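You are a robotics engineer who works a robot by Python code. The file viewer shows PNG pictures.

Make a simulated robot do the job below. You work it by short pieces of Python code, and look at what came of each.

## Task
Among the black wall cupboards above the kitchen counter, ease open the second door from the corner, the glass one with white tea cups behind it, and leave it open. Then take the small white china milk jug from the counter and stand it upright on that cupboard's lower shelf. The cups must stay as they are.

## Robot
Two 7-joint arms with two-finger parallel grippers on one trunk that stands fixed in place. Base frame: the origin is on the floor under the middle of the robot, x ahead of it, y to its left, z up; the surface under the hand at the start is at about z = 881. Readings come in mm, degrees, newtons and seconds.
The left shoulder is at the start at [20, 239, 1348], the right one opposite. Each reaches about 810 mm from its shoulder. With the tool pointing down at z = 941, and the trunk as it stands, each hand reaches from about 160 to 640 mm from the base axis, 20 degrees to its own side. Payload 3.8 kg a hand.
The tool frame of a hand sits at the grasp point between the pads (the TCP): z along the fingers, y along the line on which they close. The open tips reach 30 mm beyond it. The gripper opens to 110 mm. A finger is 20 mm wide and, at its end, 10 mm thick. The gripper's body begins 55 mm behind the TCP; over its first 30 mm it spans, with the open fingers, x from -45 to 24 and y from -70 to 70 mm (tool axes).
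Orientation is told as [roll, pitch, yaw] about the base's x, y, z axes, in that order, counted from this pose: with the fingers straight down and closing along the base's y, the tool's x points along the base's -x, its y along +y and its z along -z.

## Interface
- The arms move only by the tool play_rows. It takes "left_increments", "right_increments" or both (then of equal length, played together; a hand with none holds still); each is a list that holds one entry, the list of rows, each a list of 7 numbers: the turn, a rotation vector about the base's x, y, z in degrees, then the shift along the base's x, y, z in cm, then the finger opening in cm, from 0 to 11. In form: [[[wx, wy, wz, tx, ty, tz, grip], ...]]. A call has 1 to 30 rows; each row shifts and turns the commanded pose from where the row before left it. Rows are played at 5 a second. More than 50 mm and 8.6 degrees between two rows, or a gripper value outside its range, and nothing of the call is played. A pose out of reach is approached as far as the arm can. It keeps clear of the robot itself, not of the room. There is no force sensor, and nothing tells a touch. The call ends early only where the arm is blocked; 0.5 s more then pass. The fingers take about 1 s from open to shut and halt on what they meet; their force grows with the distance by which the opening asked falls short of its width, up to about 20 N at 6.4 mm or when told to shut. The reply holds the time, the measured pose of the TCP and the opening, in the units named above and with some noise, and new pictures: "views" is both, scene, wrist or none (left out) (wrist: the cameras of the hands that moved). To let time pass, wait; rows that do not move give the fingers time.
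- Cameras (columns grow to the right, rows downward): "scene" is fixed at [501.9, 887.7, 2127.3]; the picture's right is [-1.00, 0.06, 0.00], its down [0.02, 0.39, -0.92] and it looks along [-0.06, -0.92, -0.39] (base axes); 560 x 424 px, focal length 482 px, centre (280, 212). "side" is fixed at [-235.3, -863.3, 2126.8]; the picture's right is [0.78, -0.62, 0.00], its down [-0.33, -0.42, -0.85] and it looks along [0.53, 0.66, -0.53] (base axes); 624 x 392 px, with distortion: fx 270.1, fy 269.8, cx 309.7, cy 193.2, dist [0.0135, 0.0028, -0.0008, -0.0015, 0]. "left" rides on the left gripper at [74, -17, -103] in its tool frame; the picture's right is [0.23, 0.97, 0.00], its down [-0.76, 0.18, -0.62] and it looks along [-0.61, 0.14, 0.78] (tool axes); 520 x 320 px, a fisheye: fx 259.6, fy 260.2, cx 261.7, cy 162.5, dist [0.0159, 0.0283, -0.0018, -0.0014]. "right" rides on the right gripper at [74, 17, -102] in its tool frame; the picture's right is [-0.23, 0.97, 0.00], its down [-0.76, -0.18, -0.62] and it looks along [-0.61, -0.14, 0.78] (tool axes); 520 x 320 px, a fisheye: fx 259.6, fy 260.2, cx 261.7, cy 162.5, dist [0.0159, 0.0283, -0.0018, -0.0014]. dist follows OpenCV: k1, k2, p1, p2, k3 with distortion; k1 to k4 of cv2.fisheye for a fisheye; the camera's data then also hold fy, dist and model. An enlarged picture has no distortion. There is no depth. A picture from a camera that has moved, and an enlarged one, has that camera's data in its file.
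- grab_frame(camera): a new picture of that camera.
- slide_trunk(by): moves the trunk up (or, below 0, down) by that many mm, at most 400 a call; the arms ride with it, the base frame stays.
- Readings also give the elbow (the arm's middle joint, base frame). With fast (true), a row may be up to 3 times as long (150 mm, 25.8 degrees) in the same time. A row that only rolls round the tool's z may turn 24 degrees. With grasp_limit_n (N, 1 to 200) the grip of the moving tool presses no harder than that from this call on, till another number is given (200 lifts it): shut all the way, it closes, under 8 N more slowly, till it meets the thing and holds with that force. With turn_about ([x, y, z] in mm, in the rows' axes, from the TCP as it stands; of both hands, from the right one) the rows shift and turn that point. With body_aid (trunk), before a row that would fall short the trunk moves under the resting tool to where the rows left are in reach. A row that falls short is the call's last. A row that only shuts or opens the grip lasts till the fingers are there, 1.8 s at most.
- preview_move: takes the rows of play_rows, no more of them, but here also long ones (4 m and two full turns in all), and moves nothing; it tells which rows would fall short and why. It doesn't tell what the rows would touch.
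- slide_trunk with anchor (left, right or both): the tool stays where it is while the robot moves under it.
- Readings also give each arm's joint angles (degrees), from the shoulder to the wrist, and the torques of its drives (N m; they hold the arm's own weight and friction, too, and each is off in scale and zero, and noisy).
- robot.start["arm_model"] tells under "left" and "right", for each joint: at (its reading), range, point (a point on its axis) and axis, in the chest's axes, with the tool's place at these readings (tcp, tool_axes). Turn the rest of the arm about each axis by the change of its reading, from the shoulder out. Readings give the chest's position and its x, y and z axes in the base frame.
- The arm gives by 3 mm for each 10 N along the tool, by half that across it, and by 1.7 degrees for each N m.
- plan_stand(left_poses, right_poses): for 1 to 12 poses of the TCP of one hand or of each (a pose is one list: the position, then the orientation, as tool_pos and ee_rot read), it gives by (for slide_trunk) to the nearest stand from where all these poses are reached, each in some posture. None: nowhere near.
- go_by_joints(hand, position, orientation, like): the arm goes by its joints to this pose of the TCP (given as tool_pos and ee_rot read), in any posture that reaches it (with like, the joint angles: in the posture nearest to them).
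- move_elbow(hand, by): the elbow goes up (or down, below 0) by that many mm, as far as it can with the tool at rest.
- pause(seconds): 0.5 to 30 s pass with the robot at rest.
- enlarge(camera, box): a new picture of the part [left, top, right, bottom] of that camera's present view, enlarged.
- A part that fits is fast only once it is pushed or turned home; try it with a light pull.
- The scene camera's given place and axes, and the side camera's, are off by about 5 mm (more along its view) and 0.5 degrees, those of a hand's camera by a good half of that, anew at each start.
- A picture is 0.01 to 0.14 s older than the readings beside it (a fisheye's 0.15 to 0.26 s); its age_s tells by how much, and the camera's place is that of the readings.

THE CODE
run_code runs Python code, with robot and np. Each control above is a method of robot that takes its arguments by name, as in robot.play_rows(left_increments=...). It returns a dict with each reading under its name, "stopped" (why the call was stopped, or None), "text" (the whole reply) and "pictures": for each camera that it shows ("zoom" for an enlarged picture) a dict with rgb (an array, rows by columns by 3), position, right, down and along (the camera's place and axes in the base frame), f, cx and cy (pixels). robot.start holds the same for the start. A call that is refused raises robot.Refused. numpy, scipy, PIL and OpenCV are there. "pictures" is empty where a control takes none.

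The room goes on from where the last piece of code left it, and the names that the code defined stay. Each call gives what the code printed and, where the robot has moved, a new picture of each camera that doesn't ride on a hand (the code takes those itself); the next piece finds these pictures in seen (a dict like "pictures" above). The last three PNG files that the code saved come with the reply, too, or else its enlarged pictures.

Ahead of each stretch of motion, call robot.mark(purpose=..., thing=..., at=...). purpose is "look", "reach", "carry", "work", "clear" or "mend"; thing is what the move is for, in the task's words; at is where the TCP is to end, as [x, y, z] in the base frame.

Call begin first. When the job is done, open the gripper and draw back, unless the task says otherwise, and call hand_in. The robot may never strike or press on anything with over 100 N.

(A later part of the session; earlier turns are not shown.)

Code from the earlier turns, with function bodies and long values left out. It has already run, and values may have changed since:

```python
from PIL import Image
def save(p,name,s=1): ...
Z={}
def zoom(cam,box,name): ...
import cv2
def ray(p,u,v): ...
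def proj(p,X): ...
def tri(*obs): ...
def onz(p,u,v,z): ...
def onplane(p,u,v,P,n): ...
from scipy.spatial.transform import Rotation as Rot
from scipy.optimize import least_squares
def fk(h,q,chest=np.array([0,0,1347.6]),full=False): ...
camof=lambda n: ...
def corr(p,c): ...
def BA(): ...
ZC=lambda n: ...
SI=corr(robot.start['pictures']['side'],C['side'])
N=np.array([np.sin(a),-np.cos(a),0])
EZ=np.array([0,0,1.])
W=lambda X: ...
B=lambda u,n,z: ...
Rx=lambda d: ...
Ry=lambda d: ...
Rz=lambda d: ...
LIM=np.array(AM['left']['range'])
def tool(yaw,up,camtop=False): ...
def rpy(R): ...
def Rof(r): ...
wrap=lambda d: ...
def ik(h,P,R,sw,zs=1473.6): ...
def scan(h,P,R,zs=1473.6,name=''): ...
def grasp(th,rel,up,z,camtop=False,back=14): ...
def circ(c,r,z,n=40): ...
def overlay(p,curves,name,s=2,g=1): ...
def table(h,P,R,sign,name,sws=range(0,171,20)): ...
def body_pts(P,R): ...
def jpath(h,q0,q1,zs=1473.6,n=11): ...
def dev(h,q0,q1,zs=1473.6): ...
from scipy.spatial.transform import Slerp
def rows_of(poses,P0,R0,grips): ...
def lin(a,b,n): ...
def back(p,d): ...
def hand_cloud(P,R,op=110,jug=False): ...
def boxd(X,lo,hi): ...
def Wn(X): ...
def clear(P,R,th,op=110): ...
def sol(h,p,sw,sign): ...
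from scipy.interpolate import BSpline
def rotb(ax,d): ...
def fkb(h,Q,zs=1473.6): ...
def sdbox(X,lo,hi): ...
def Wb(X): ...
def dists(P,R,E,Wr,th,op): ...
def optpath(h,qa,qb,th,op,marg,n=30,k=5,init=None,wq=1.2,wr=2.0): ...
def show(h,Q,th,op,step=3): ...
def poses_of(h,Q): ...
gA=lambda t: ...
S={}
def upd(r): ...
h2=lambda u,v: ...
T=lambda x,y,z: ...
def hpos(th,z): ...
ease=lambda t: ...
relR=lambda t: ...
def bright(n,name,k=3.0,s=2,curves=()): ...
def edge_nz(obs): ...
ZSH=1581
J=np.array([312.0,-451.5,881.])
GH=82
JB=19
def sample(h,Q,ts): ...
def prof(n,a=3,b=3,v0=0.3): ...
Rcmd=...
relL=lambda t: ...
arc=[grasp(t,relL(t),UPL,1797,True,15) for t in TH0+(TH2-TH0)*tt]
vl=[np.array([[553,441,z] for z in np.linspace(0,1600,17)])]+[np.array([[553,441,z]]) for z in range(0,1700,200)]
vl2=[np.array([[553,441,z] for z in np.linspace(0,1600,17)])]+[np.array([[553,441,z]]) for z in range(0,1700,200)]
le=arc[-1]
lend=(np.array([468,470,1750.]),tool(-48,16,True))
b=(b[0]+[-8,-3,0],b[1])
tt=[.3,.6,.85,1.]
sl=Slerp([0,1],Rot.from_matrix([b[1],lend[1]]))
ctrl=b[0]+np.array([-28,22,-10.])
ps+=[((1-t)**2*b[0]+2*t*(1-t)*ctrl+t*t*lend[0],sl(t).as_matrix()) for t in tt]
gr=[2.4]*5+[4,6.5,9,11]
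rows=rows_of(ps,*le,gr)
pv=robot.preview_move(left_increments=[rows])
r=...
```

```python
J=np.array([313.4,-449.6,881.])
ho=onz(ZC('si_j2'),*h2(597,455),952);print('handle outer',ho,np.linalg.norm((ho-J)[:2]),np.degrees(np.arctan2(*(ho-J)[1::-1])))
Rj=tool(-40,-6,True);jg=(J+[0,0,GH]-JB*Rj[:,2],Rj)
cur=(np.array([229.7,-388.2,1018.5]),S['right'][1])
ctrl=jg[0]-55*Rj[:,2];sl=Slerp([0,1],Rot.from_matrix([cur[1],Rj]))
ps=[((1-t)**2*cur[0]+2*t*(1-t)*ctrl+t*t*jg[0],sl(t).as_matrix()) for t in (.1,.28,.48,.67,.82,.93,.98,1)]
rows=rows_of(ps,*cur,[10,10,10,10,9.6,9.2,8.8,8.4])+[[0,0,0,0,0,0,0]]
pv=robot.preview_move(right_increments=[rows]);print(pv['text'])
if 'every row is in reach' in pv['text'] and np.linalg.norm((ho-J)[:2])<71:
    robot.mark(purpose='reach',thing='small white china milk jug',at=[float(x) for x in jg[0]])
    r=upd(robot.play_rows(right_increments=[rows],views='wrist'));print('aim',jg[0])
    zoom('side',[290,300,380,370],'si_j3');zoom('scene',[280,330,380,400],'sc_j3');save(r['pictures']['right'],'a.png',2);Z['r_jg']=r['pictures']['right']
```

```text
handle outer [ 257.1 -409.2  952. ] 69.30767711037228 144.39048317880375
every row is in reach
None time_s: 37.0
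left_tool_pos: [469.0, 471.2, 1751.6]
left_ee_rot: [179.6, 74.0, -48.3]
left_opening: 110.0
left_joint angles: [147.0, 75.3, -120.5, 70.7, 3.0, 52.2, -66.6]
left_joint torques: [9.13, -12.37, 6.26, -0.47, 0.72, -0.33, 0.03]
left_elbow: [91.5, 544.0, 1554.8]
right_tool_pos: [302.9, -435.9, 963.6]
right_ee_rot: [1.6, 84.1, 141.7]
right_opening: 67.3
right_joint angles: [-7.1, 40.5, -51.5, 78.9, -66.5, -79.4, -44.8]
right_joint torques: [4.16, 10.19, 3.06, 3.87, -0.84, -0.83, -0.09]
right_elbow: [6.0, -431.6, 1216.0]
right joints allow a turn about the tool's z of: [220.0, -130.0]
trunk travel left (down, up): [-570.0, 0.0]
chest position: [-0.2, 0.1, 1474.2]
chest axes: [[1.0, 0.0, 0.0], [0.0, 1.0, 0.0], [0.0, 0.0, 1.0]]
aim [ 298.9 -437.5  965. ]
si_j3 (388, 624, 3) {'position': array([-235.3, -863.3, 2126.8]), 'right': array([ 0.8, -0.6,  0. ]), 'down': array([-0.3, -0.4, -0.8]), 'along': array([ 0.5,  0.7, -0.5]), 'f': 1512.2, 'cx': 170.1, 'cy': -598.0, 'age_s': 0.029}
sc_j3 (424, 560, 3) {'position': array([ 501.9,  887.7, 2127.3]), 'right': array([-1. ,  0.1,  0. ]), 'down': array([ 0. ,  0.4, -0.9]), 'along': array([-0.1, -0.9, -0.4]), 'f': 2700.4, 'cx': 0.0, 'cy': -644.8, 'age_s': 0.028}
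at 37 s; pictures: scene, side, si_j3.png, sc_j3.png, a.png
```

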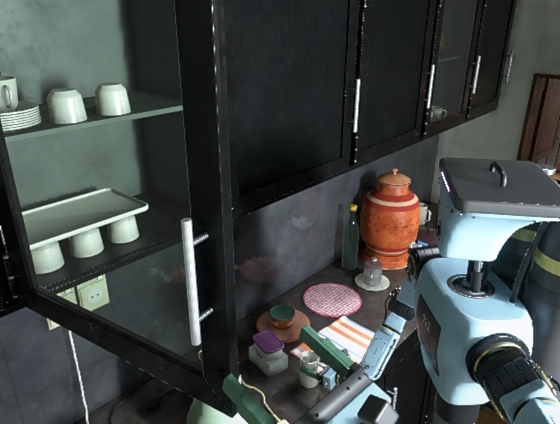

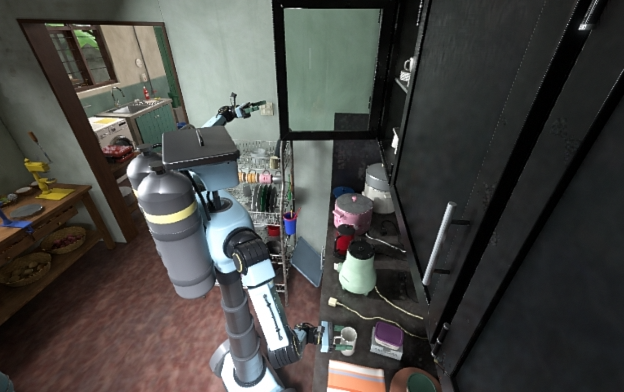

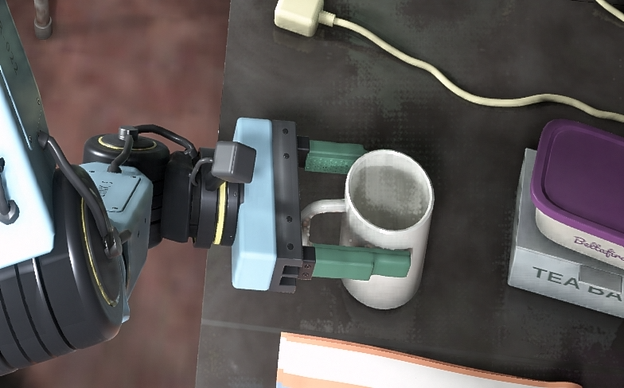

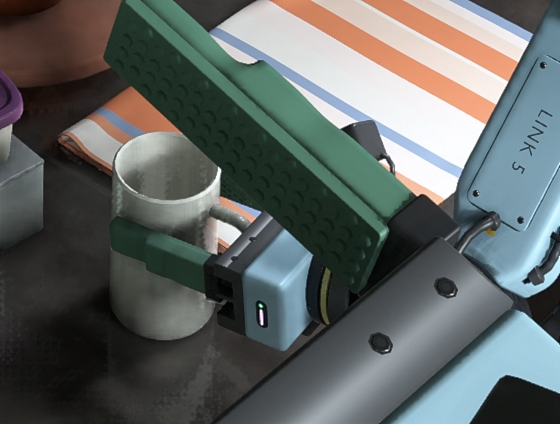

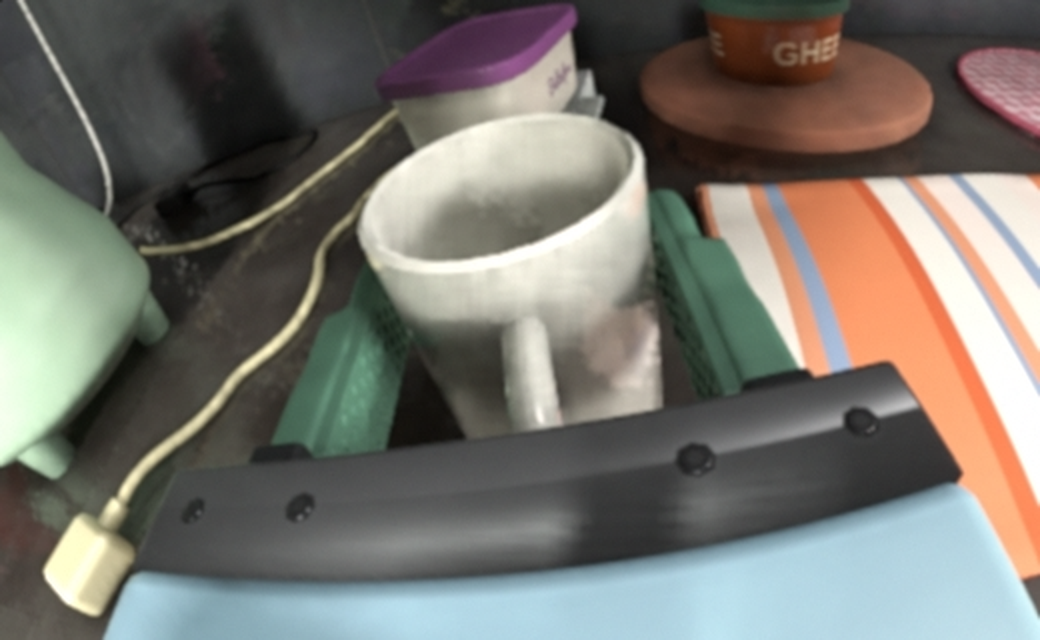

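```python
Rcmd_now=(Rcmd[0]+(jg[0]-cur[0]), Rj@cur[1].T@Rcmd[1]);print('commanded',Rcmd_now[0],rpy(Rcmd_now[1]))
Pm,Rm_=S['right']
Rhold=Rcmd_now[1];yaw0=np.degrees(np.arctan2(Rhold[1,2],Rhold[0,2]));print('yaw',yaw0,'up in tool',Rhold.T@EZ,Rm_.T@EZ)
Ry_=lambda y:Rz(y-yaw0)@Rhold
# jug base centre in the tool frame, from the pictures at the grasp
rim=tri((ZC('si_j3'),389,190),(ZC('sc_j3'),166,165),(ZC('r_jg'),505/2,190/2));print('rim',rim)
Pg_=np.array([302.2,-435.5,964.4])
jb=Rhold.T@(np.array([rim[0][0],rim[0][1],881.5])-Pg_);print('jug base in tool',jb)
def at_jug(X,yaw): R=Ry_(yaw);return (np.array(X)-R@jb,R)
_hc=hand_cloud
def hand_cloud_j(P,R,op=110,jug=False):
    X=_hc(P,R,op);upv=Rhold.T@EZ;a1=np.array([0,1.,0]);a2=np.cross(a1,upv)
    L=[jb+h*upv+35*(np.cos(t)*a1+np.sin(t)*a2) for h in(0,55,112) for t in np.radians(np.arange(0,360,45))]
    return np.vstack([X,P+np.array(L)@R.T])
def dists_j(P,R,E,Wr):
    loc=hand_cloud_j(np.zeros(3),np.eye(3),68);X=P[:,None]+np.einsum('nij,kj->nki',R,loc);w=Wb(X)
    D=dict(cup=sdbox(w,[-600,-5,1550],[2000,330,2400]).min(1),ctr=sdbox(w,[-600,-250,0],[2000,330,881]).min(1),mixer=sdbox(w,[370,-130,881],[570,70,1160]).min(1),tea=sdbox(w,[720,-10,881],[870,130,1020]).min(1))
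    A=np.concatenate([X,(E[:,None]+(Wr-E)[:,None]*np.linspace(0,1,4)[None,:,None])],1);pad=np.r_[np.zeros(X.shape[1]),np.full(4,55)]
    D['self']=(np.minimum(sdbox(A,[-200,-130,900],[125,130,1620]),sdbox(A,[-130,-160,1620],[150,140,1800]))-pad).min(1)
    return D
pLift=(Rcmd_now[0]+[0,0,30],Rhold)
pPre=at_jug(B(446,-75,ZSH+30),-38)
qa=sol('right',pLift,70,-1);qb=sol('right',pPre,60,-1);print(qa,qb)
n=40;k=5;m=k+2;t=np.r_[[0]*3,np.linspace(0,1,m-2),[1]*3];Bm=BSpline.design_matrix(np.linspace(0,1,n+1),t,3).toarray()
upv=Rhold.T@EZ
def resj(x):
    Q=Bm@np.vstack([qa,x.reshape(k,7),qb]);P,R,E,Wr=fkb('right',Q);D=dists_j(P,R,E,Wr);s=np.linspace(0,1,n+1)
    r=[np.diff(P,axis=0).ravel(),100*np.diff(R,axis=0).ravel(),1.0*np.diff(Q,axis=0).ravel(),4*np.diff(P,2,axis=0).ravel(),
       6*np.maximum(0,LIM[:,0]+14-Q).ravel(),6*np.maximum(0,Q-LIM[:,1]+14).ravel(),400*((R@upv)[:,:2]).ravel()]
    for key,v in D.items():
        mg={'self':35,'mixer':90}.get(key,55);mg=np.minimum(mg,np.minimum(v[0]+400*s,v[-1]+400*(1-s)));r.append(3*np.maximum(0,mg-v))
    return np.concatenate(r)
s_=least_squares(resj,np.linspace(qa,qb,m)[1:-1].ravel(),max_nfev=200);QC=Bm@np.vstack([qa,s_.x.reshape(k,7),qb])
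P_,R_,E_,W_=fkb('right',QC);D=dists_j(P_,R_,E_,W_);print({k_:round(v.min()) for k_,v in D.items()},np.linalg.norm(np.diff(P_,axis=0),axis=1).sum())
for i in range(0,n+1,4): print(np.round(P_[i]),np.round(W(P_[i])),'yaw',round(np.degrees(np.arctan2(R_[i,1,2],R_[i,0,2]))),np.round(QC[i]))
```

```text
commanded [ 301.4 -435.   965.4] [ -0.9  83.8 139.1]
yaw -39.99449528374304 up in tool [ 1.  -0.  -0.1] [ 1.   0.  -0.1]
rim (array([ 314.5, -447.8,  992.7]), [0.6, 2.0, 1.7])
jug base in tool [-80.5   1.7  26.2]
[-13.4  42.2 -43.   89.1 -67.5 -77.8 -51.5] [  91.7    8.1  -44.2   80.4  -16.  -106.8 -135.8]
{'cup': 35, 'ctr': 31, 'mixer': 89, 'tea': 59, 'self': 101} 806.406671756858
[ 301. -435.  995.] [ 823. -123.  995.] yaw -40 [-13.  42. -43.  89. -68. -78. -52.]
[ 325. -413. 1071.] [ 790. -122. 1071.] yaw -43 [-14.  44. -38. 106. -61. -84. -67.]
[ 349. -392. 1146.] [ 758. -120. 1146.] yaw -46 [-11.  43. -34. 119. -56. -89. -83.]
[ 377. -371. 1218.] [ 724. -115. 1218.] yaw -48 [ -3.  40. -32. 127. -53. -95. -99.]
[ 411. -344. 1286.] [ 681. -111. 1286.] yaw -48 [   9.   34.  -32.  130.  -50.  -99. -113.]
[ 447. -309. 1355.] [ 631. -110. 1355.] yaw -45 [  22.   25.  -31.  130.  -49. -101. -128.]
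[ 481. -269. 1424.] [ 579. -115. 1424.] yaw -41 [  32.   12.  -28.  126.  -49.  -99. -143.]
[ 512. -232. 1490.] [ 530. -120. 1490.] yaw -36 [  42.    1.  -24.  120.  -47.  -96. -154.]
[ 542. -203. 1559.] [ 489. -119. 1559.] yaw -30 [  55.   -2.  -22.  113.  -40.  -96. -158.]
[ 569. -186. 1630.] [ 457. -112. 1630.] yaw -27 [  71.    2.  -27.  101.  -28. -101. -151.]
[ 590. -192. 1694.] [ 447.  -92. 1694.] yaw -38 [  92.    8.  -44.   80.  -16. -107. -136.]
at 37 s; pictures: none, as the robot has not moved
```

```python
QCs=sample('right',QC,prof(26,2,5,0.65))
Pp,Rr,_,_=fkb('right',QCs)
carry=[(Rcmd_now[0]+[0,0,4],Rhold),(Rcmd_now[0]+[0,0,14],Rhold),pLift]+[(p,Ry_(np.degrees(np.arctan2(R[1,2],R[0,2])))) for p,R in zip(Pp,Rr)]
carry[-1]=pPre
pPlace=at_jug(B(440,108,ZSH),-41)
ins=[at_jug(B(442,20,ZSH+24),-40),at_jug(B(440,108,ZSH+12),-41),pPlace,(pPlace[0]-120*N,pPlace[1])]
rows=rows_of(carry,*Rcmd_now,0);rr=np.array(rows);print(len(rows),np.linalg.norm(rr[:,:3],axis=1).max(),np.round(np.linalg.norm(rr[:,3:6],axis=1),1))
pv=robot.preview_move(right_increments=[rows_of(carry[::2]+ins,*Rcmd_now,0)]);print(pv['text'])
pv2=robot.preview_move(right_increments=[rows]);print(pv2['text'])
if 'every row is in reach' in pv['text'] and 'every row is in reach' in pv2['text']:
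    robot.mark(purpose='carry',thing='small white china milk jug',at=[float(x) for x in pPlace[0]])
    r=upd(robot.play_rows(right_increments=[rows],views='wrist'));print('aim',pPre[0],rpy(pPre[1]))
    Z['r_pp']=robot.grab_frame(camera='right')['pictures']['right'];Z['l_pp']=robot.grab_frame(camera='left')['pictures']['left']
    zoom('side',[330,120,430,190],'si_pp');zoom('scene',[110,150,290,290],'sc_pp')
    box=[np.array([B(u,25,ZSH) for u in np.linspace(10,527,20)]),np.array([B(527,25,z) for z in np.linspace(ZSH,1870,12)]),np.array([B(376,n_,1653) for n_ in np.linspace(85,270,8)]),circ(B(440,108,0),34,ZSH)]
    Pn,Rn=S['right'];jbw=Pn+Rn@jb;jc=[circ(jbw,33,jbw[2]+3),circ(jbw,33,jbw[2]+111)]
    overlay(ZC('r_pp'),box+jc,'a.png',2,.6);overlay(ZC('si_pp'),box+jc,'b.png',2,.6);overlay(ZC('sc_pp'),box+jc,'c.png',2,.6)
```

```text
row units 16.363192771949713
29 3.4623733701180717 [0.4 1.  1.6 2.3 2.9 3.5 3.5 3.5 3.5 3.5 3.5 3.5 3.5 3.5 3.5 3.5 3.5 3.5 3.5 3.5 3.5 3.5 3.5 3.5 3.  2.5 1.8 1.  0.7]
every row is in reach
every row is in reach
None time_s: 43.2
left_tool_pos: [469.2, 471.4, 1749.4]
left_ee_rot: [179.6, 73.9, -48.4]
left_opening: 110.0
left_joint angles: [147.1, 75.1, -120.4, 70.4, 3.0, 52.3, -66.4]
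left_joint torques: [8.92, -12.85, 6.2, -0.81, 0.72, -0.3, 0.03]
left_elbow: [91.5, 544.0, 1554.8]
right_tool_pos: [590.8, -196.0, 1693.1]
right_ee_rot: [2.0, 83.7, 144.4]
right_opening: 67.3
right_joint angles: [83.6, -2.3, -26.5, 80.9, -35.0, -100.2, -149.8]
right_joint torques: [22.11, 0.79, 3.17, 4.37, -0.68, 1.73, -0.17]
right_elbow: [341.9, -211.1, 1464.5]
right joints allow a turn about the tool's z of: [330.0, -80.0]
trunk travel left (down, up): [-570.0, 0.0]
chest position: [-0.3, -0.2, 1473.5]
chest axes: [[1.0, 0.0, -0.0002], [0.0, 1.0, 0.0001], [0.0002, -0.0001, 1.0]]
aim [ 590.4 -192.4 1693.9] [ -0.9  83.8 141.1]
si_pp (388, 624, 3) {'position': array([-235.3, -863.3, 2126.8]), 'right': array([ 0.8, -0.6,  0. ]), 'down': array([-0.3, -0.4, -0.8]), 'along': array([ 0.5,  0.7, -0.5]), 'f': 1498.2, 'cx': -77.9, 'cy': 405.9, 'age_s': 0.025}
sc_pp (424, 560, 3) {'position': array([ 501.9,  887.7, 2127.3]), 'right': array([-1. ,  0.1,  0. ]), 'down': array([ 0. ,  0.4, -0.9]), 'along': array([-0.1, -0.9, -0.4]), 'f': 1460.4, 'cx': 522.3, 'cy': 187.8, 'age_s': 0.025}
at 43 s; pictures: scene, side, a.png, b.png, c.png
```

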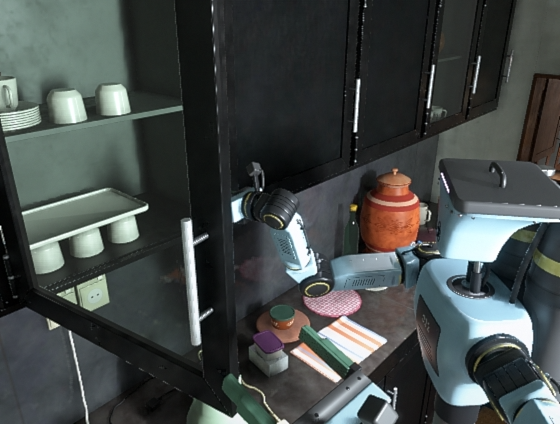

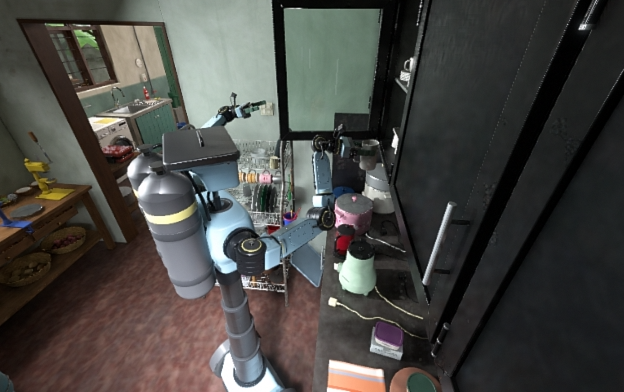

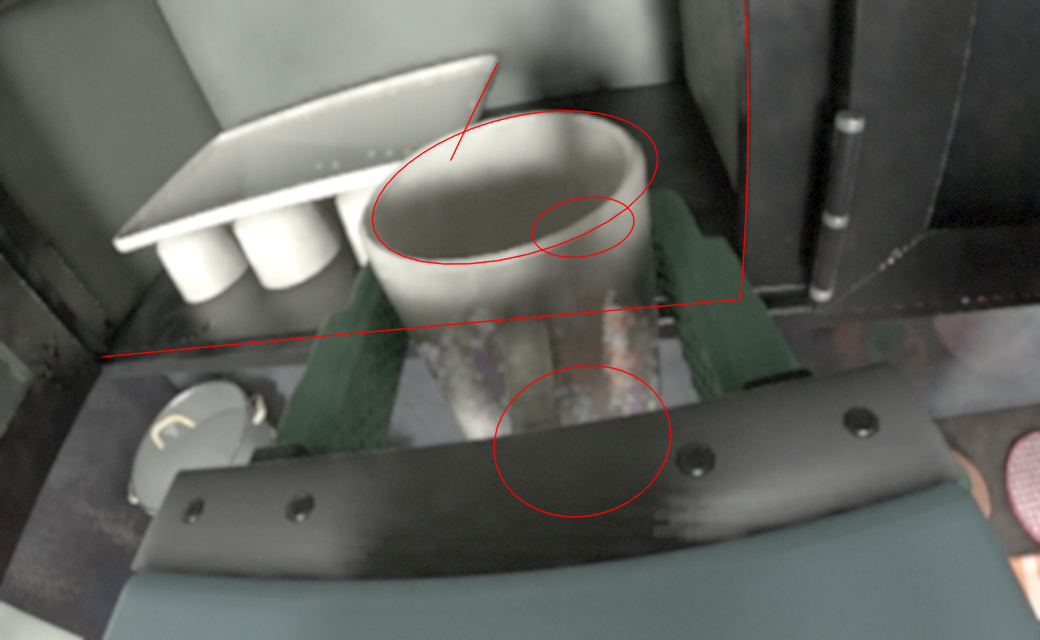

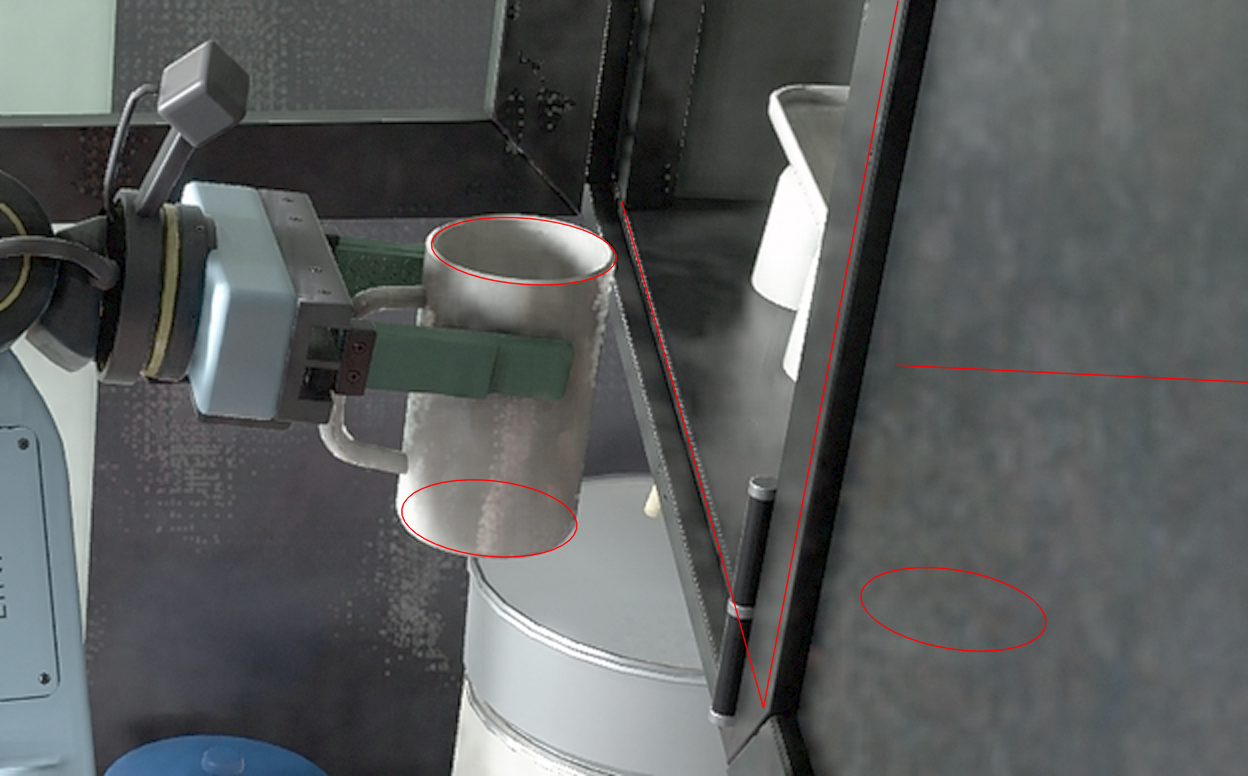

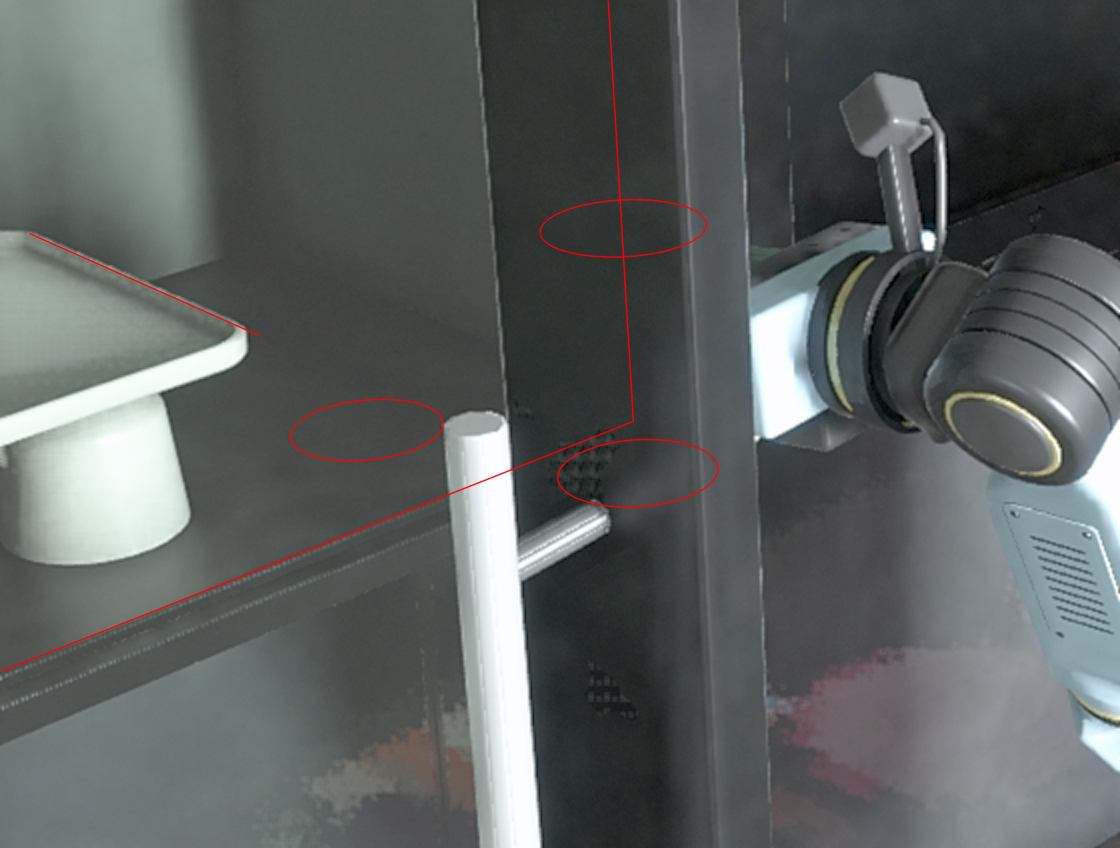

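```python
print('edge',edge_nz([('sc_pp',180,606),('sc_pp',440,503),('si_pp',625,207),('si_pp',718,560),('r_pp',665,317),('r_o25',645,577),('r_o25',775,582),('sc_o25b',697,515),('sc_o25b',885,437)]))
way=[(-68,29,-38.2),(-52,28,-38.8),(-28,26,-39.6),(0,24,-40.3),(28,22,-40.8),(55,20,-41),(78,17,-41),(95,14,-41),(104,10,-41),(108,6,-41),(108,3,-41),(108,0.5,-41),(108,-1.5,-41),(108,-3,-41)]
ps=[at_jug(B(np.interp(n_,[-75,20],[446,440]),n_,ZSH+h_),y_) for n_,h_,y_ in way]
X=np.array([Wn(p+np.array([[24,64,-55],[-45,64,-55],[24,64,-85]])@R.T) for p,R in ps]);print('body corner u,n at the end',X[-1])
rows=rows_of(ps,*pPre,0)
pv=robot.preview_move(right_increments=[rows]);print(pv['text'])
if 'every row is in reach' in pv['text']:
    robot.mark(purpose='carry',thing='small white china milk jug',at=[float(x) for x in ps[-1][0]])
    r=upd(robot.play_rows(right_increments=[rows],views='wrist'));pDown=ps[-1];print('aim',pDown[0],rpy(pDown[1]))
    Z['r_dn']=robot.grab_frame(camera='right')['pictures']['right']
    zoom('scene',[130,170,220,250],'sc_dn');zoom('side',[330,120,430,190],'si_dn')
    Pn,Rn=S['right'];jbw=Pn+Rn@jb;print('jug base by the hand',W(jbw));jc=[circ(jbw,33,ZSH+2),circ(jbw,33,ZSH+110)]
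    overlay(ZC('r_dn'),box[:3],'a.png',2,.6);overlay(ZC('si_dn'),[],'b.png',2,.6);overlay(ZC('sc_dn'),jc,'c.png',2,.6)
```

```text
edge (array([  25. , 1578.6]), array([-0.1, -0.2,  1.9, -0.5, -4.5,  0.3,  2.9, -0.4,  0.7]))
body corner u,n at the end [[ 507.6   43.6 1690.6]
 [ 508.1   36.2 1622. ]
 [ 509.9   13.9 1693.8]]
every row is in reach
None time_s: 46.3
left_tool_pos: [469.2, 471.3, 1749.5]
left_ee_rot: [179.6, 73.9, -48.4]
left_opening: 110.0
left_joint angles: [147.1, 75.1, -120.4, 70.4, 3.0, 52.3, -66.4]
left_joint torques: [9.11, -12.45, 6.13, -0.74, 0.73, -0.35, 0.03]
left_elbow: [91.5, 544.0, 1554.8]
right_tool_pos: [725.2, -320.4, 1660.0]
right_ee_rot: [0.5, 83.8, 139.8]
right_opening: 67.3
right_joint angles: [91.8, 4.0, -23.2, 42.0, -31.8, -69.4, -136.7]
right_joint torques: [26.08, 1.07, 1.34, 6.12, -1.18, 1.52, -0.1]
right_elbow: [342.6, -253.1, 1511.0]
right joints allow a turn about the tool's z of: [320.0, -40.0]
trunk travel left (down, up): [-570.0, 0.0]
chest position: [-0.3, -0.2, 1473.5]
chest axes: [[1.0, 0.0, -0.0002], [0.0, 1.0, 0.0001], [0.0002, -0.0001, 1.0]]
aim [ 723.8 -317.8 1660.9] [ -0.9  83.8 138.1]
sc_dn (424, 560, 3) {'position': array([ 501.9,  887.7, 2127.3]), 'right': array([-1. ,  0.1,  0. ]), 'down': array([ 0. ,  0.4, -0.9]), 'along': array([-0.1, -0.9, -0.4]), 'f': 2555.8, 'cx': 836.5, 'cy': 222.6, 'age_s': 0.04}
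si_dn (388, 624, 3) {'position': array([-235.3, -863.3, 2126.8]), 'right': array([ 0.8, -0.6,  0. ]), 'down': array([-0.3, -0.4, -0.8]), 'along': array([ 0.5,  0.7, -0.5]), 'f': 1498.2, 'cx': -77.9, 'cy': 405.9, 'age_s': 0.04}
jug base by the hand [ 441.   110.8 1577.1]
at 46 s; pictures: scene, side, a.png, b.png, c.png
```

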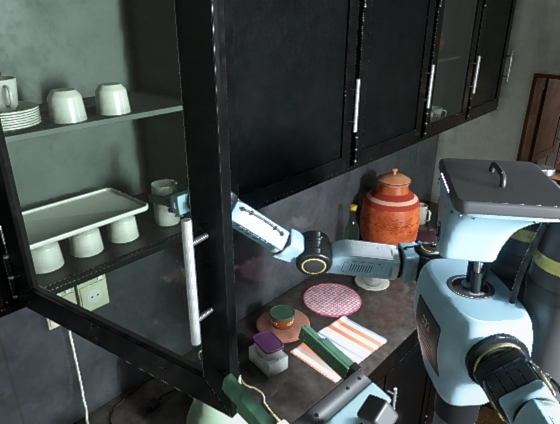

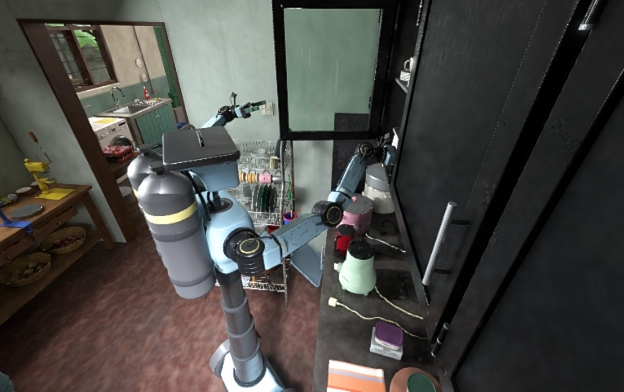

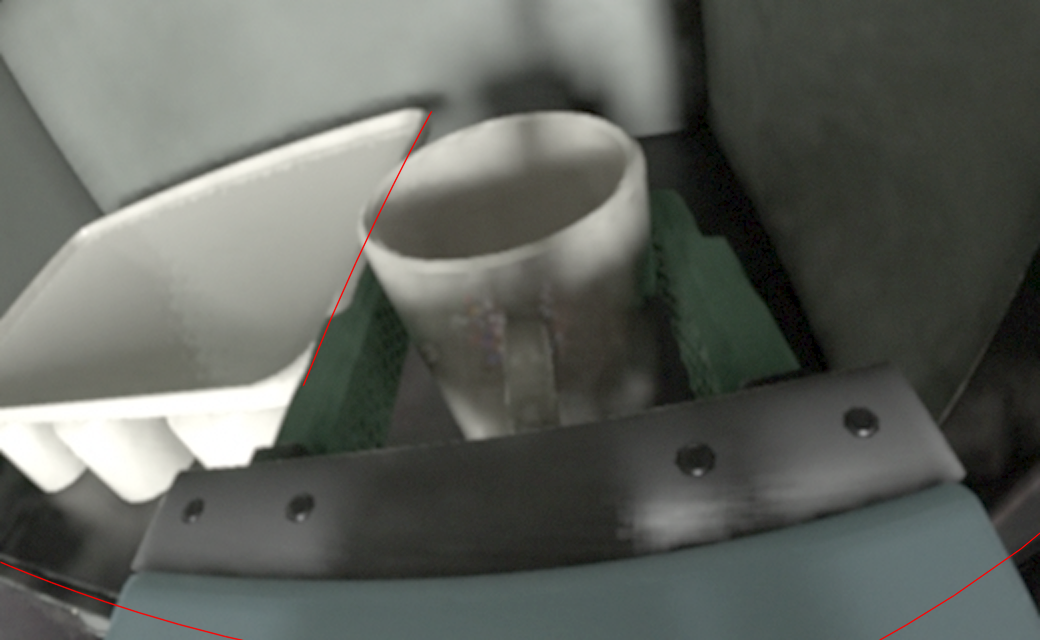

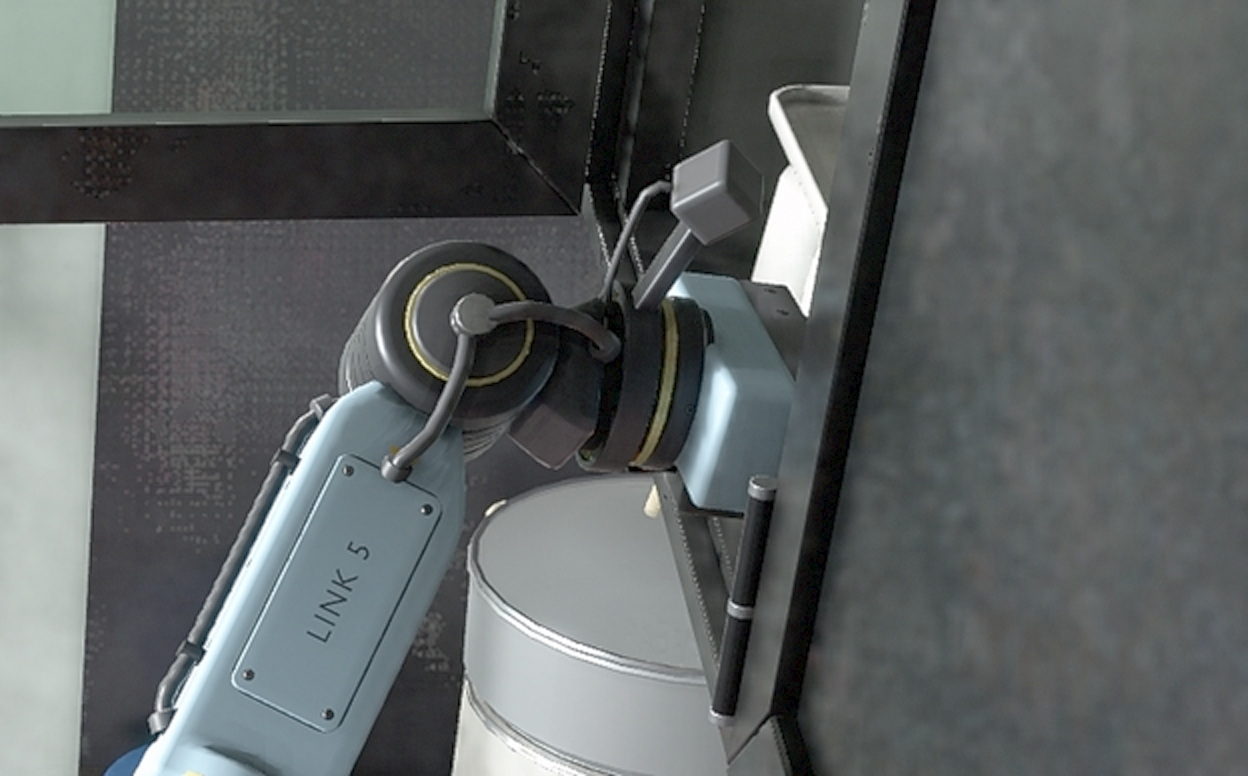

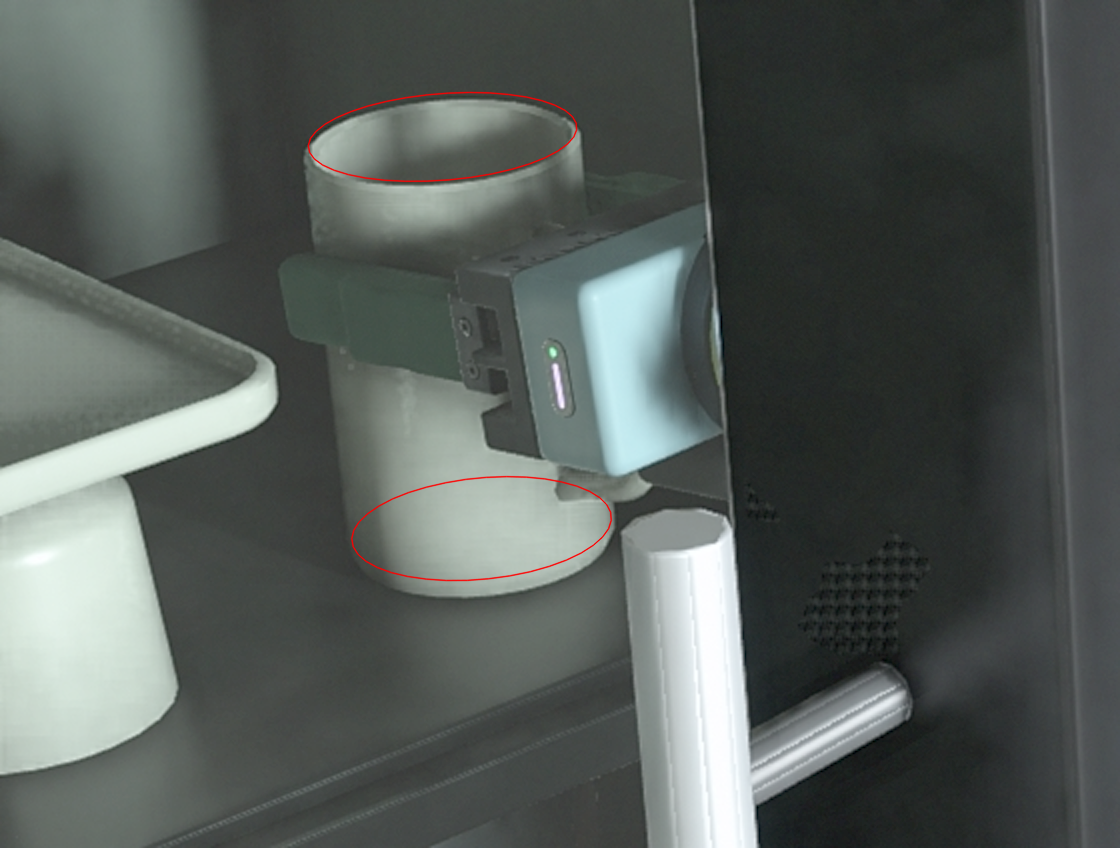

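```python
data=[('empty',[129.5,44.2,-88.0,106.0,27.9,-85.9,-108.3],[14.29,-2.31,7.03,-1.13,-1.22,0.45,-0.12]),
('empty',[133.8,17.8,-85.6,105.1,29.5,-108.2,-100.2],[14.65,2.88,6.27,-1.77,-1.07,0.44,-0.21]),
('empty',[-17.9,45.9,-53.5,100.6,-69.3,-92.6,-52.8],[1.5,8.8,2.1,4.85,-0.91,-0.7,-0.12]),
('jug',[83.6,-2.3,-26.5,80.9,-35.0,-100.2,-149.8],[22.11,0.79,3.17,4.37,-0.68,1.73,-0.17]),
('now',[91.8,4.0,-23.2,42.0,-31.8,-69.4,-136.7],[26.08,1.07,1.34,6.12,-1.18,1.52,-0.1])]
for nm,q,tau in data:
    P_,R_,pts,axs=fk('right',np.array(q),np.array([0,0,1473.5]),True)
    gfac=[axs[i]@np.cross(R_[:,2],EZ) for i in(4,5)]
    print(nm,np.round(gfac,2).tolist(),tau[4:6],'moment',round((gfac[0]*tau[4]+gfac[1]*tau[5])/(gfac[0]**2+gfac[1]**2),2))
a_=Z['r_pp']['rgb'].astype(float).mean(2);b_=Z['r_dn']['rgb'].astype(float).mean(2)
Image.fromarray(np.hstack([cv2.resize(x['rgb'][40:230,160:360],None,fx=3,fy=3,interpolation=cv2.INTER_CUBIC) for x in (Z['r_pp'],Z['r_dn'])])).save('a.png')
zoom('scene',[148,205,184,235],'sc_foot');bright('sc_foot','b.png',1.8,2)
```

```text
empty [-0.93, 0.31] [-1.22, 0.45] moment 1.32
empty [-0.91, 0.16] [-1.07, 0.44] moment 1.22
empty [-0.79, -0.6] [-0.91, -0.7] moment 1.15
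jug [-0.5, 0.86] [-0.68, 1.73] moment 1.86
now [-0.64, 0.72] [-1.18, 1.52] moment 1.99
sc_foot (424, 560, 3) {'position': array([ 501.9,  887.7, 2127.3]), 'right': array([-1. ,  0.1,  0. ]), 'down': array([ 0. ,  0.4, -0.9]), 'along': array([-0.1, -0.9, -0.4]), 'f': 6815.4, 'cx': 1891.2, 'cy': 98.9, 'age_s': 0.04}
at 46 s; pictures: a.png, sc_foot.png, b.png
```

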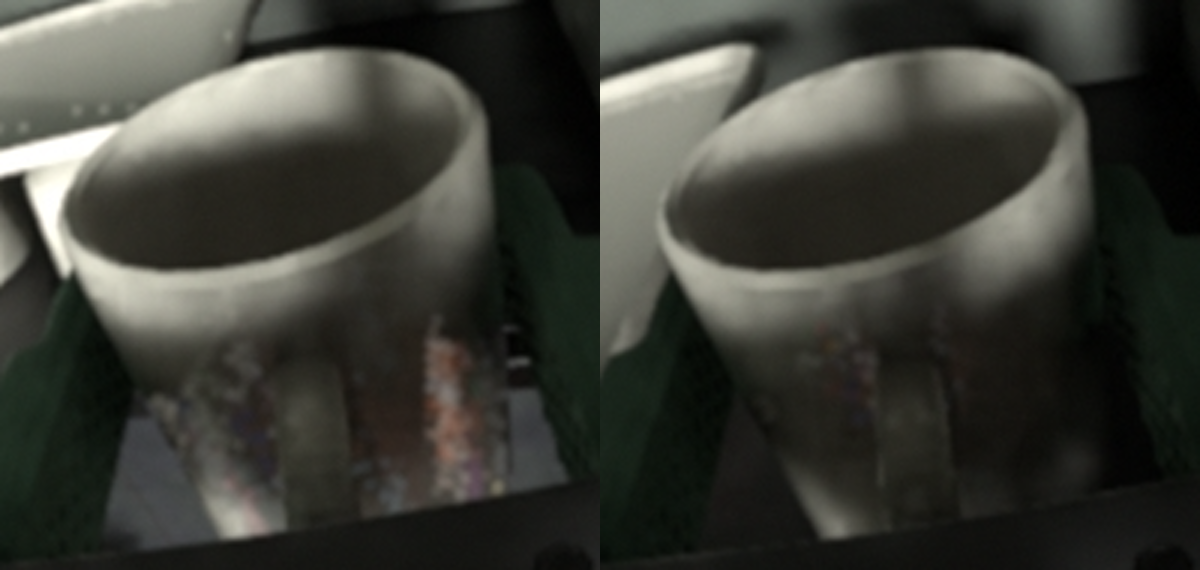

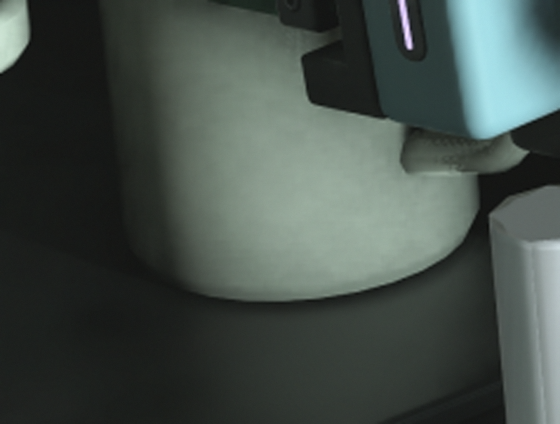

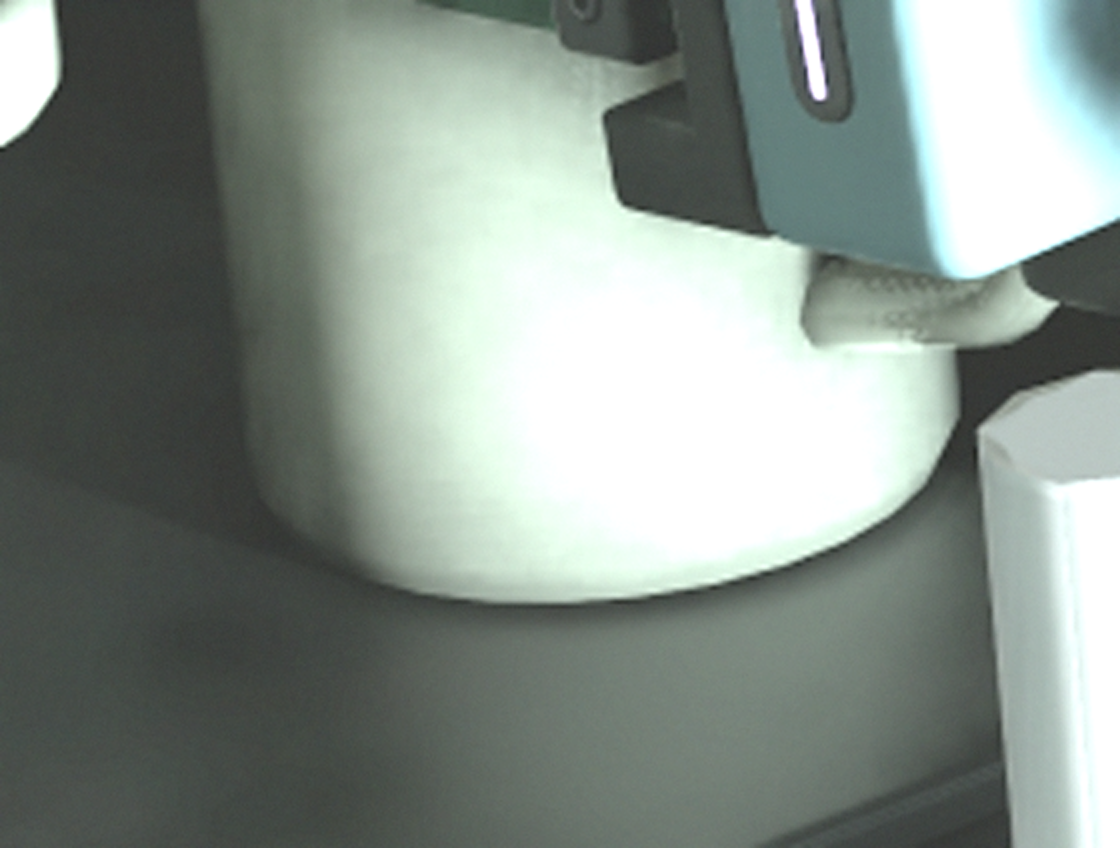

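```python
def moment(r):
    P_,R_,pts,axs=fk('right',np.array(r['right_joint angles']),np.array([0,0,1473.5]),True);tau=r['right_joint torques']
    g=[axs[i]@np.cross(R_[:,2],EZ) for i in(4,5)];return (g[0]*tau[4]+g[1]*tau[5])/(g[0]**2+g[1]**2)
robot.mark(purpose='carry',thing='small white china milk jug',at=[float(x) for x in pDown[0]-[0,0,3]])
r=upd(robot.play_rows(right_increments=[[[0,0,0,0,0,-0.18,0],[0,0,0,0,0,-0.12,0]]],views='wrist'));pDown=(pDown[0]-[0,0,3],pDown[1]);print('moment',moment(r))
zoom('scene',[148,205,184,235],'sc_foot2');bright('sc_foot2','b.png',1.8,2)
```

```text
None time_s: 46.8
left_tool_pos: [468.7, 471.7, 1749.6]
left_ee_rot: [179.5, 74.0, -48.3]
left_opening: 110.0
left_joint angles: [147.1, 75.1, -120.4, 70.4, 3.0, 52.3, -66.4]
left_joint torques: [9.03, -12.08, 6.35, -0.44, 0.73, -0.39, 0.01]
left_elbow: [91.5, 544.0, 1554.8]
right_tool_pos: [724.2, -320.4, 1659.7]
right_ee_rot: [1.3, 84.1, 140.2]
right_opening: 67.3
right_joint angles: [91.6, 4.0, -23.5, 42.0, -32.4, -69.5, -136.2]
right_joint torques: [22.15, 0.87, 0.98, 5.74, -0.24, 0.34, -0.11]
right_elbow: [342.3, -249.2, 1511.9]
right joints allow a turn about the tool's z of: [320.0, -40.0]
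trunk travel left (down, up): [-570.0, 0.0]
chest position: [-0.8, 0.3, 1473.6]
chest axes: [[1.0, 0.0, 0.0001], [0.0, 1.0, -0.0002], [-0.0001, 0.0002, 1.0]]
moment 0.4282244441083231
sc_foot2 (424, 560, 3) {'position': array([ 501.9,  887.7, 2127.3]), 'right': array([-1. ,  0.1,  0. ]), 'down': array([ 0. ,  0.4, -0.9]), 'along': array([-0.1, -0.9, -0.4]), 'f': 6815.4, 'cx': 1891.2, 'cy': 98.9, 'age_s': 0.023}
at 47 s; pictures: scene, side, sc_foot2.png, b.png
```

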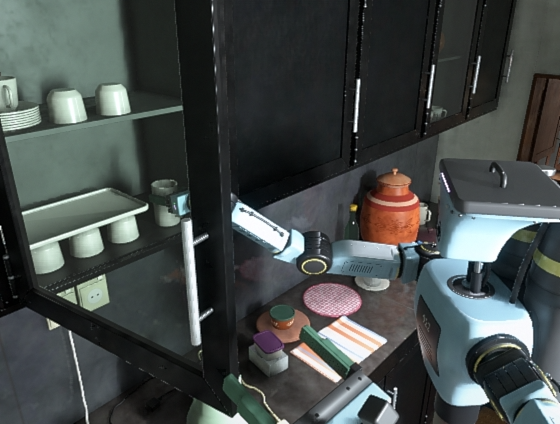

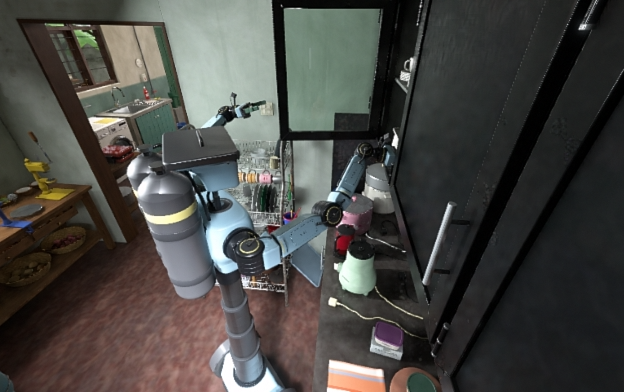

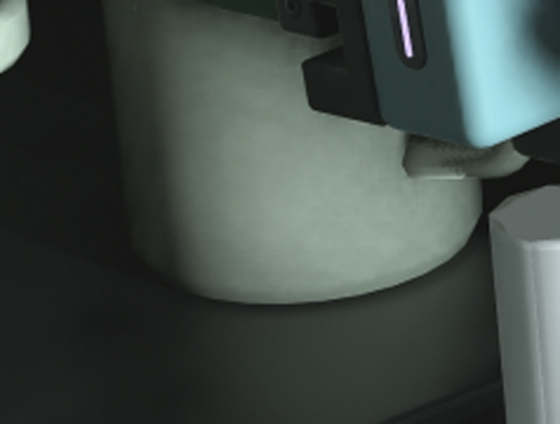

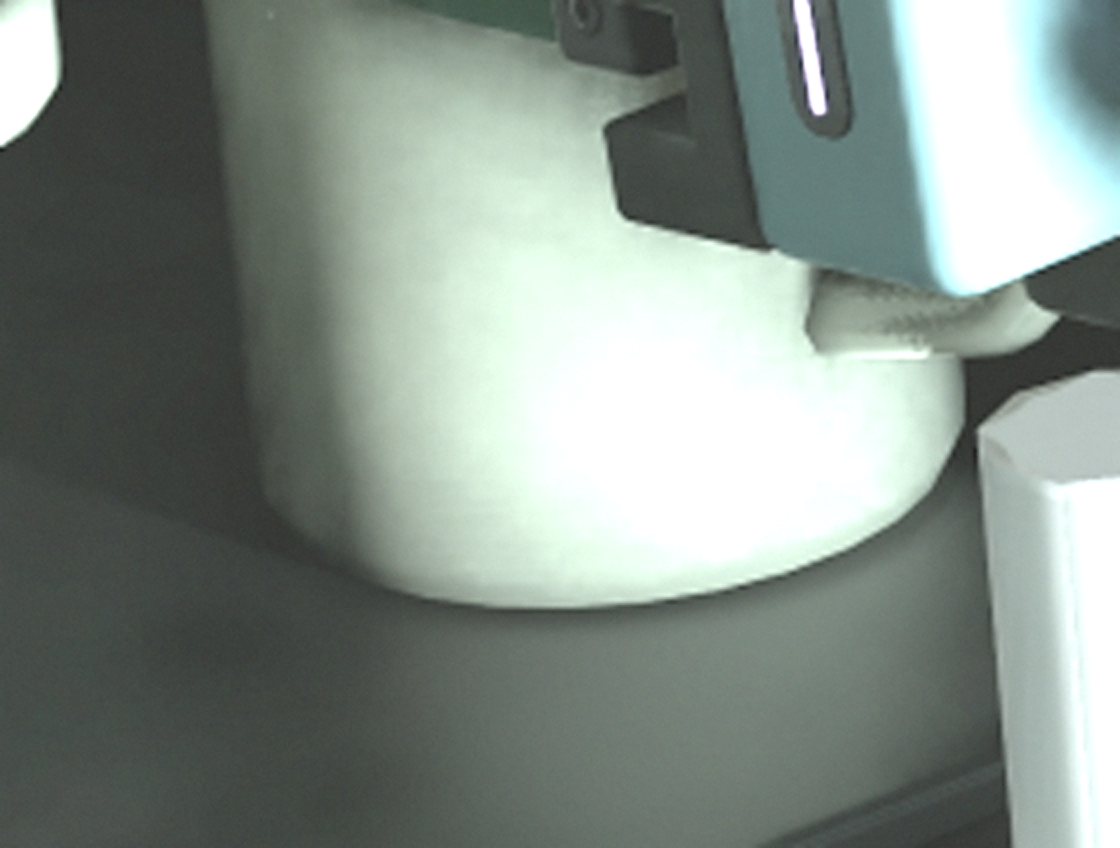

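```python
d_=pDown[1][:,2].copy();d_[2]=0;d_/=np.linalg.norm(d_)
out=[(0,0),(6,2),(20,5),(42,8),(70,11),(102,13),(134,14),(162,14),(182,14),(192,14)]
ps=[(pDown[0]-s*d_+[0,0,h_],pDown[1]) for s,h_ in out]
gr=[8.4]*6+[8.6,9.6,10.6,11]
print([np.round(W(p+30*R[:,2])[:2]).tolist() for p,R in ps])
rows=rows_of(ps,*pDown,gr)
pv=robot.preview_move(right_increments=[rows]);print(pv['text'])
if 'every row is in reach' in pv['text']:
    robot.mark(purpose='clear',thing='small white china milk jug',at=[float(x) for x in ps[-1][0]])
    r=upd(robot.play_rows(right_increments=[rows],views='wrist'))
    save(robot.grab_frame(camera='right')['pictures']['right'],'a.png',2)
    zoom('scene',[0,0,280,320],'sc_end')
    Image.fromarray(np.hstack([Z['sc_door']['rgb'],Z['sc_end']['rgb']])).save('b.png')
    save(robot.grab_frame(camera='left')['pictures']['left'],'c.png',2)
```

```text
[[437.0, 120.0], [438.0, 114.0], [439.0, 100.0], [441.0, 78.0], [443.0, 51.0], [445.0, 19.0], [448.0, -13.0], [450.0, -41.0], [451.0, -61.0], [452.0, -71.0]]
every row is in reach
None time_s: 49.4
left_tool_pos: [468.8, 471.6, 1749.6]
left_ee_rot: [179.5, 74.0, -48.3]
left_opening: 110.0
left_joint angles: [147.5, 74.0, -120.3, 69.1, 2.8, 52.8, -65.5]
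left_joint torques: [8.63, -11.94, 6.1, -0.63, 0.73, -0.38, 0.03]
left_elbow: [95.3, 541.6, 1549.4]
right_tool_pos: [579.7, -195.2, 1672.2]
right_ee_rot: [-0.6, 83.8, 138.6]
right_opening: 109.9
right_joint angles: [82.1, -2.0, -28.4, 83.1, -37.6, -103.5, -148.5]
right_joint torques: [20.95, -0.36, 3.16, 3.25, -0.58, 1.12, -0.05]
right_elbow: [342.6, -212.3, 1443.8]
right joints allow a turn about the tool's z of: [330.0, -90.0]
trunk travel left (down, up): [-570.0, 0.0]
chest position: [-0.9, -0.5, 1465.4]
chest axes: [[1.0, 0.0, 0.0001], [0.0, 1.0, -0.0001], [-0.0001, 0.0001, 1.0]]
sc_end (424, 560, 3) {'position': array([ 501.9,  887.7, 2127.3]), 'right': array([-1. ,  0.1,  0. ]), 'down': array([ 0. ,  0.4, -0.9]), 'along': array([-0.1, -0.9, -0.4]), 'f': 638.9, 'cx': 371.0, 'cy': 280.9, 'age_s': 0.021}
at 49 s; pictures: scene, side, sc_end.png, b.png, c.png
```

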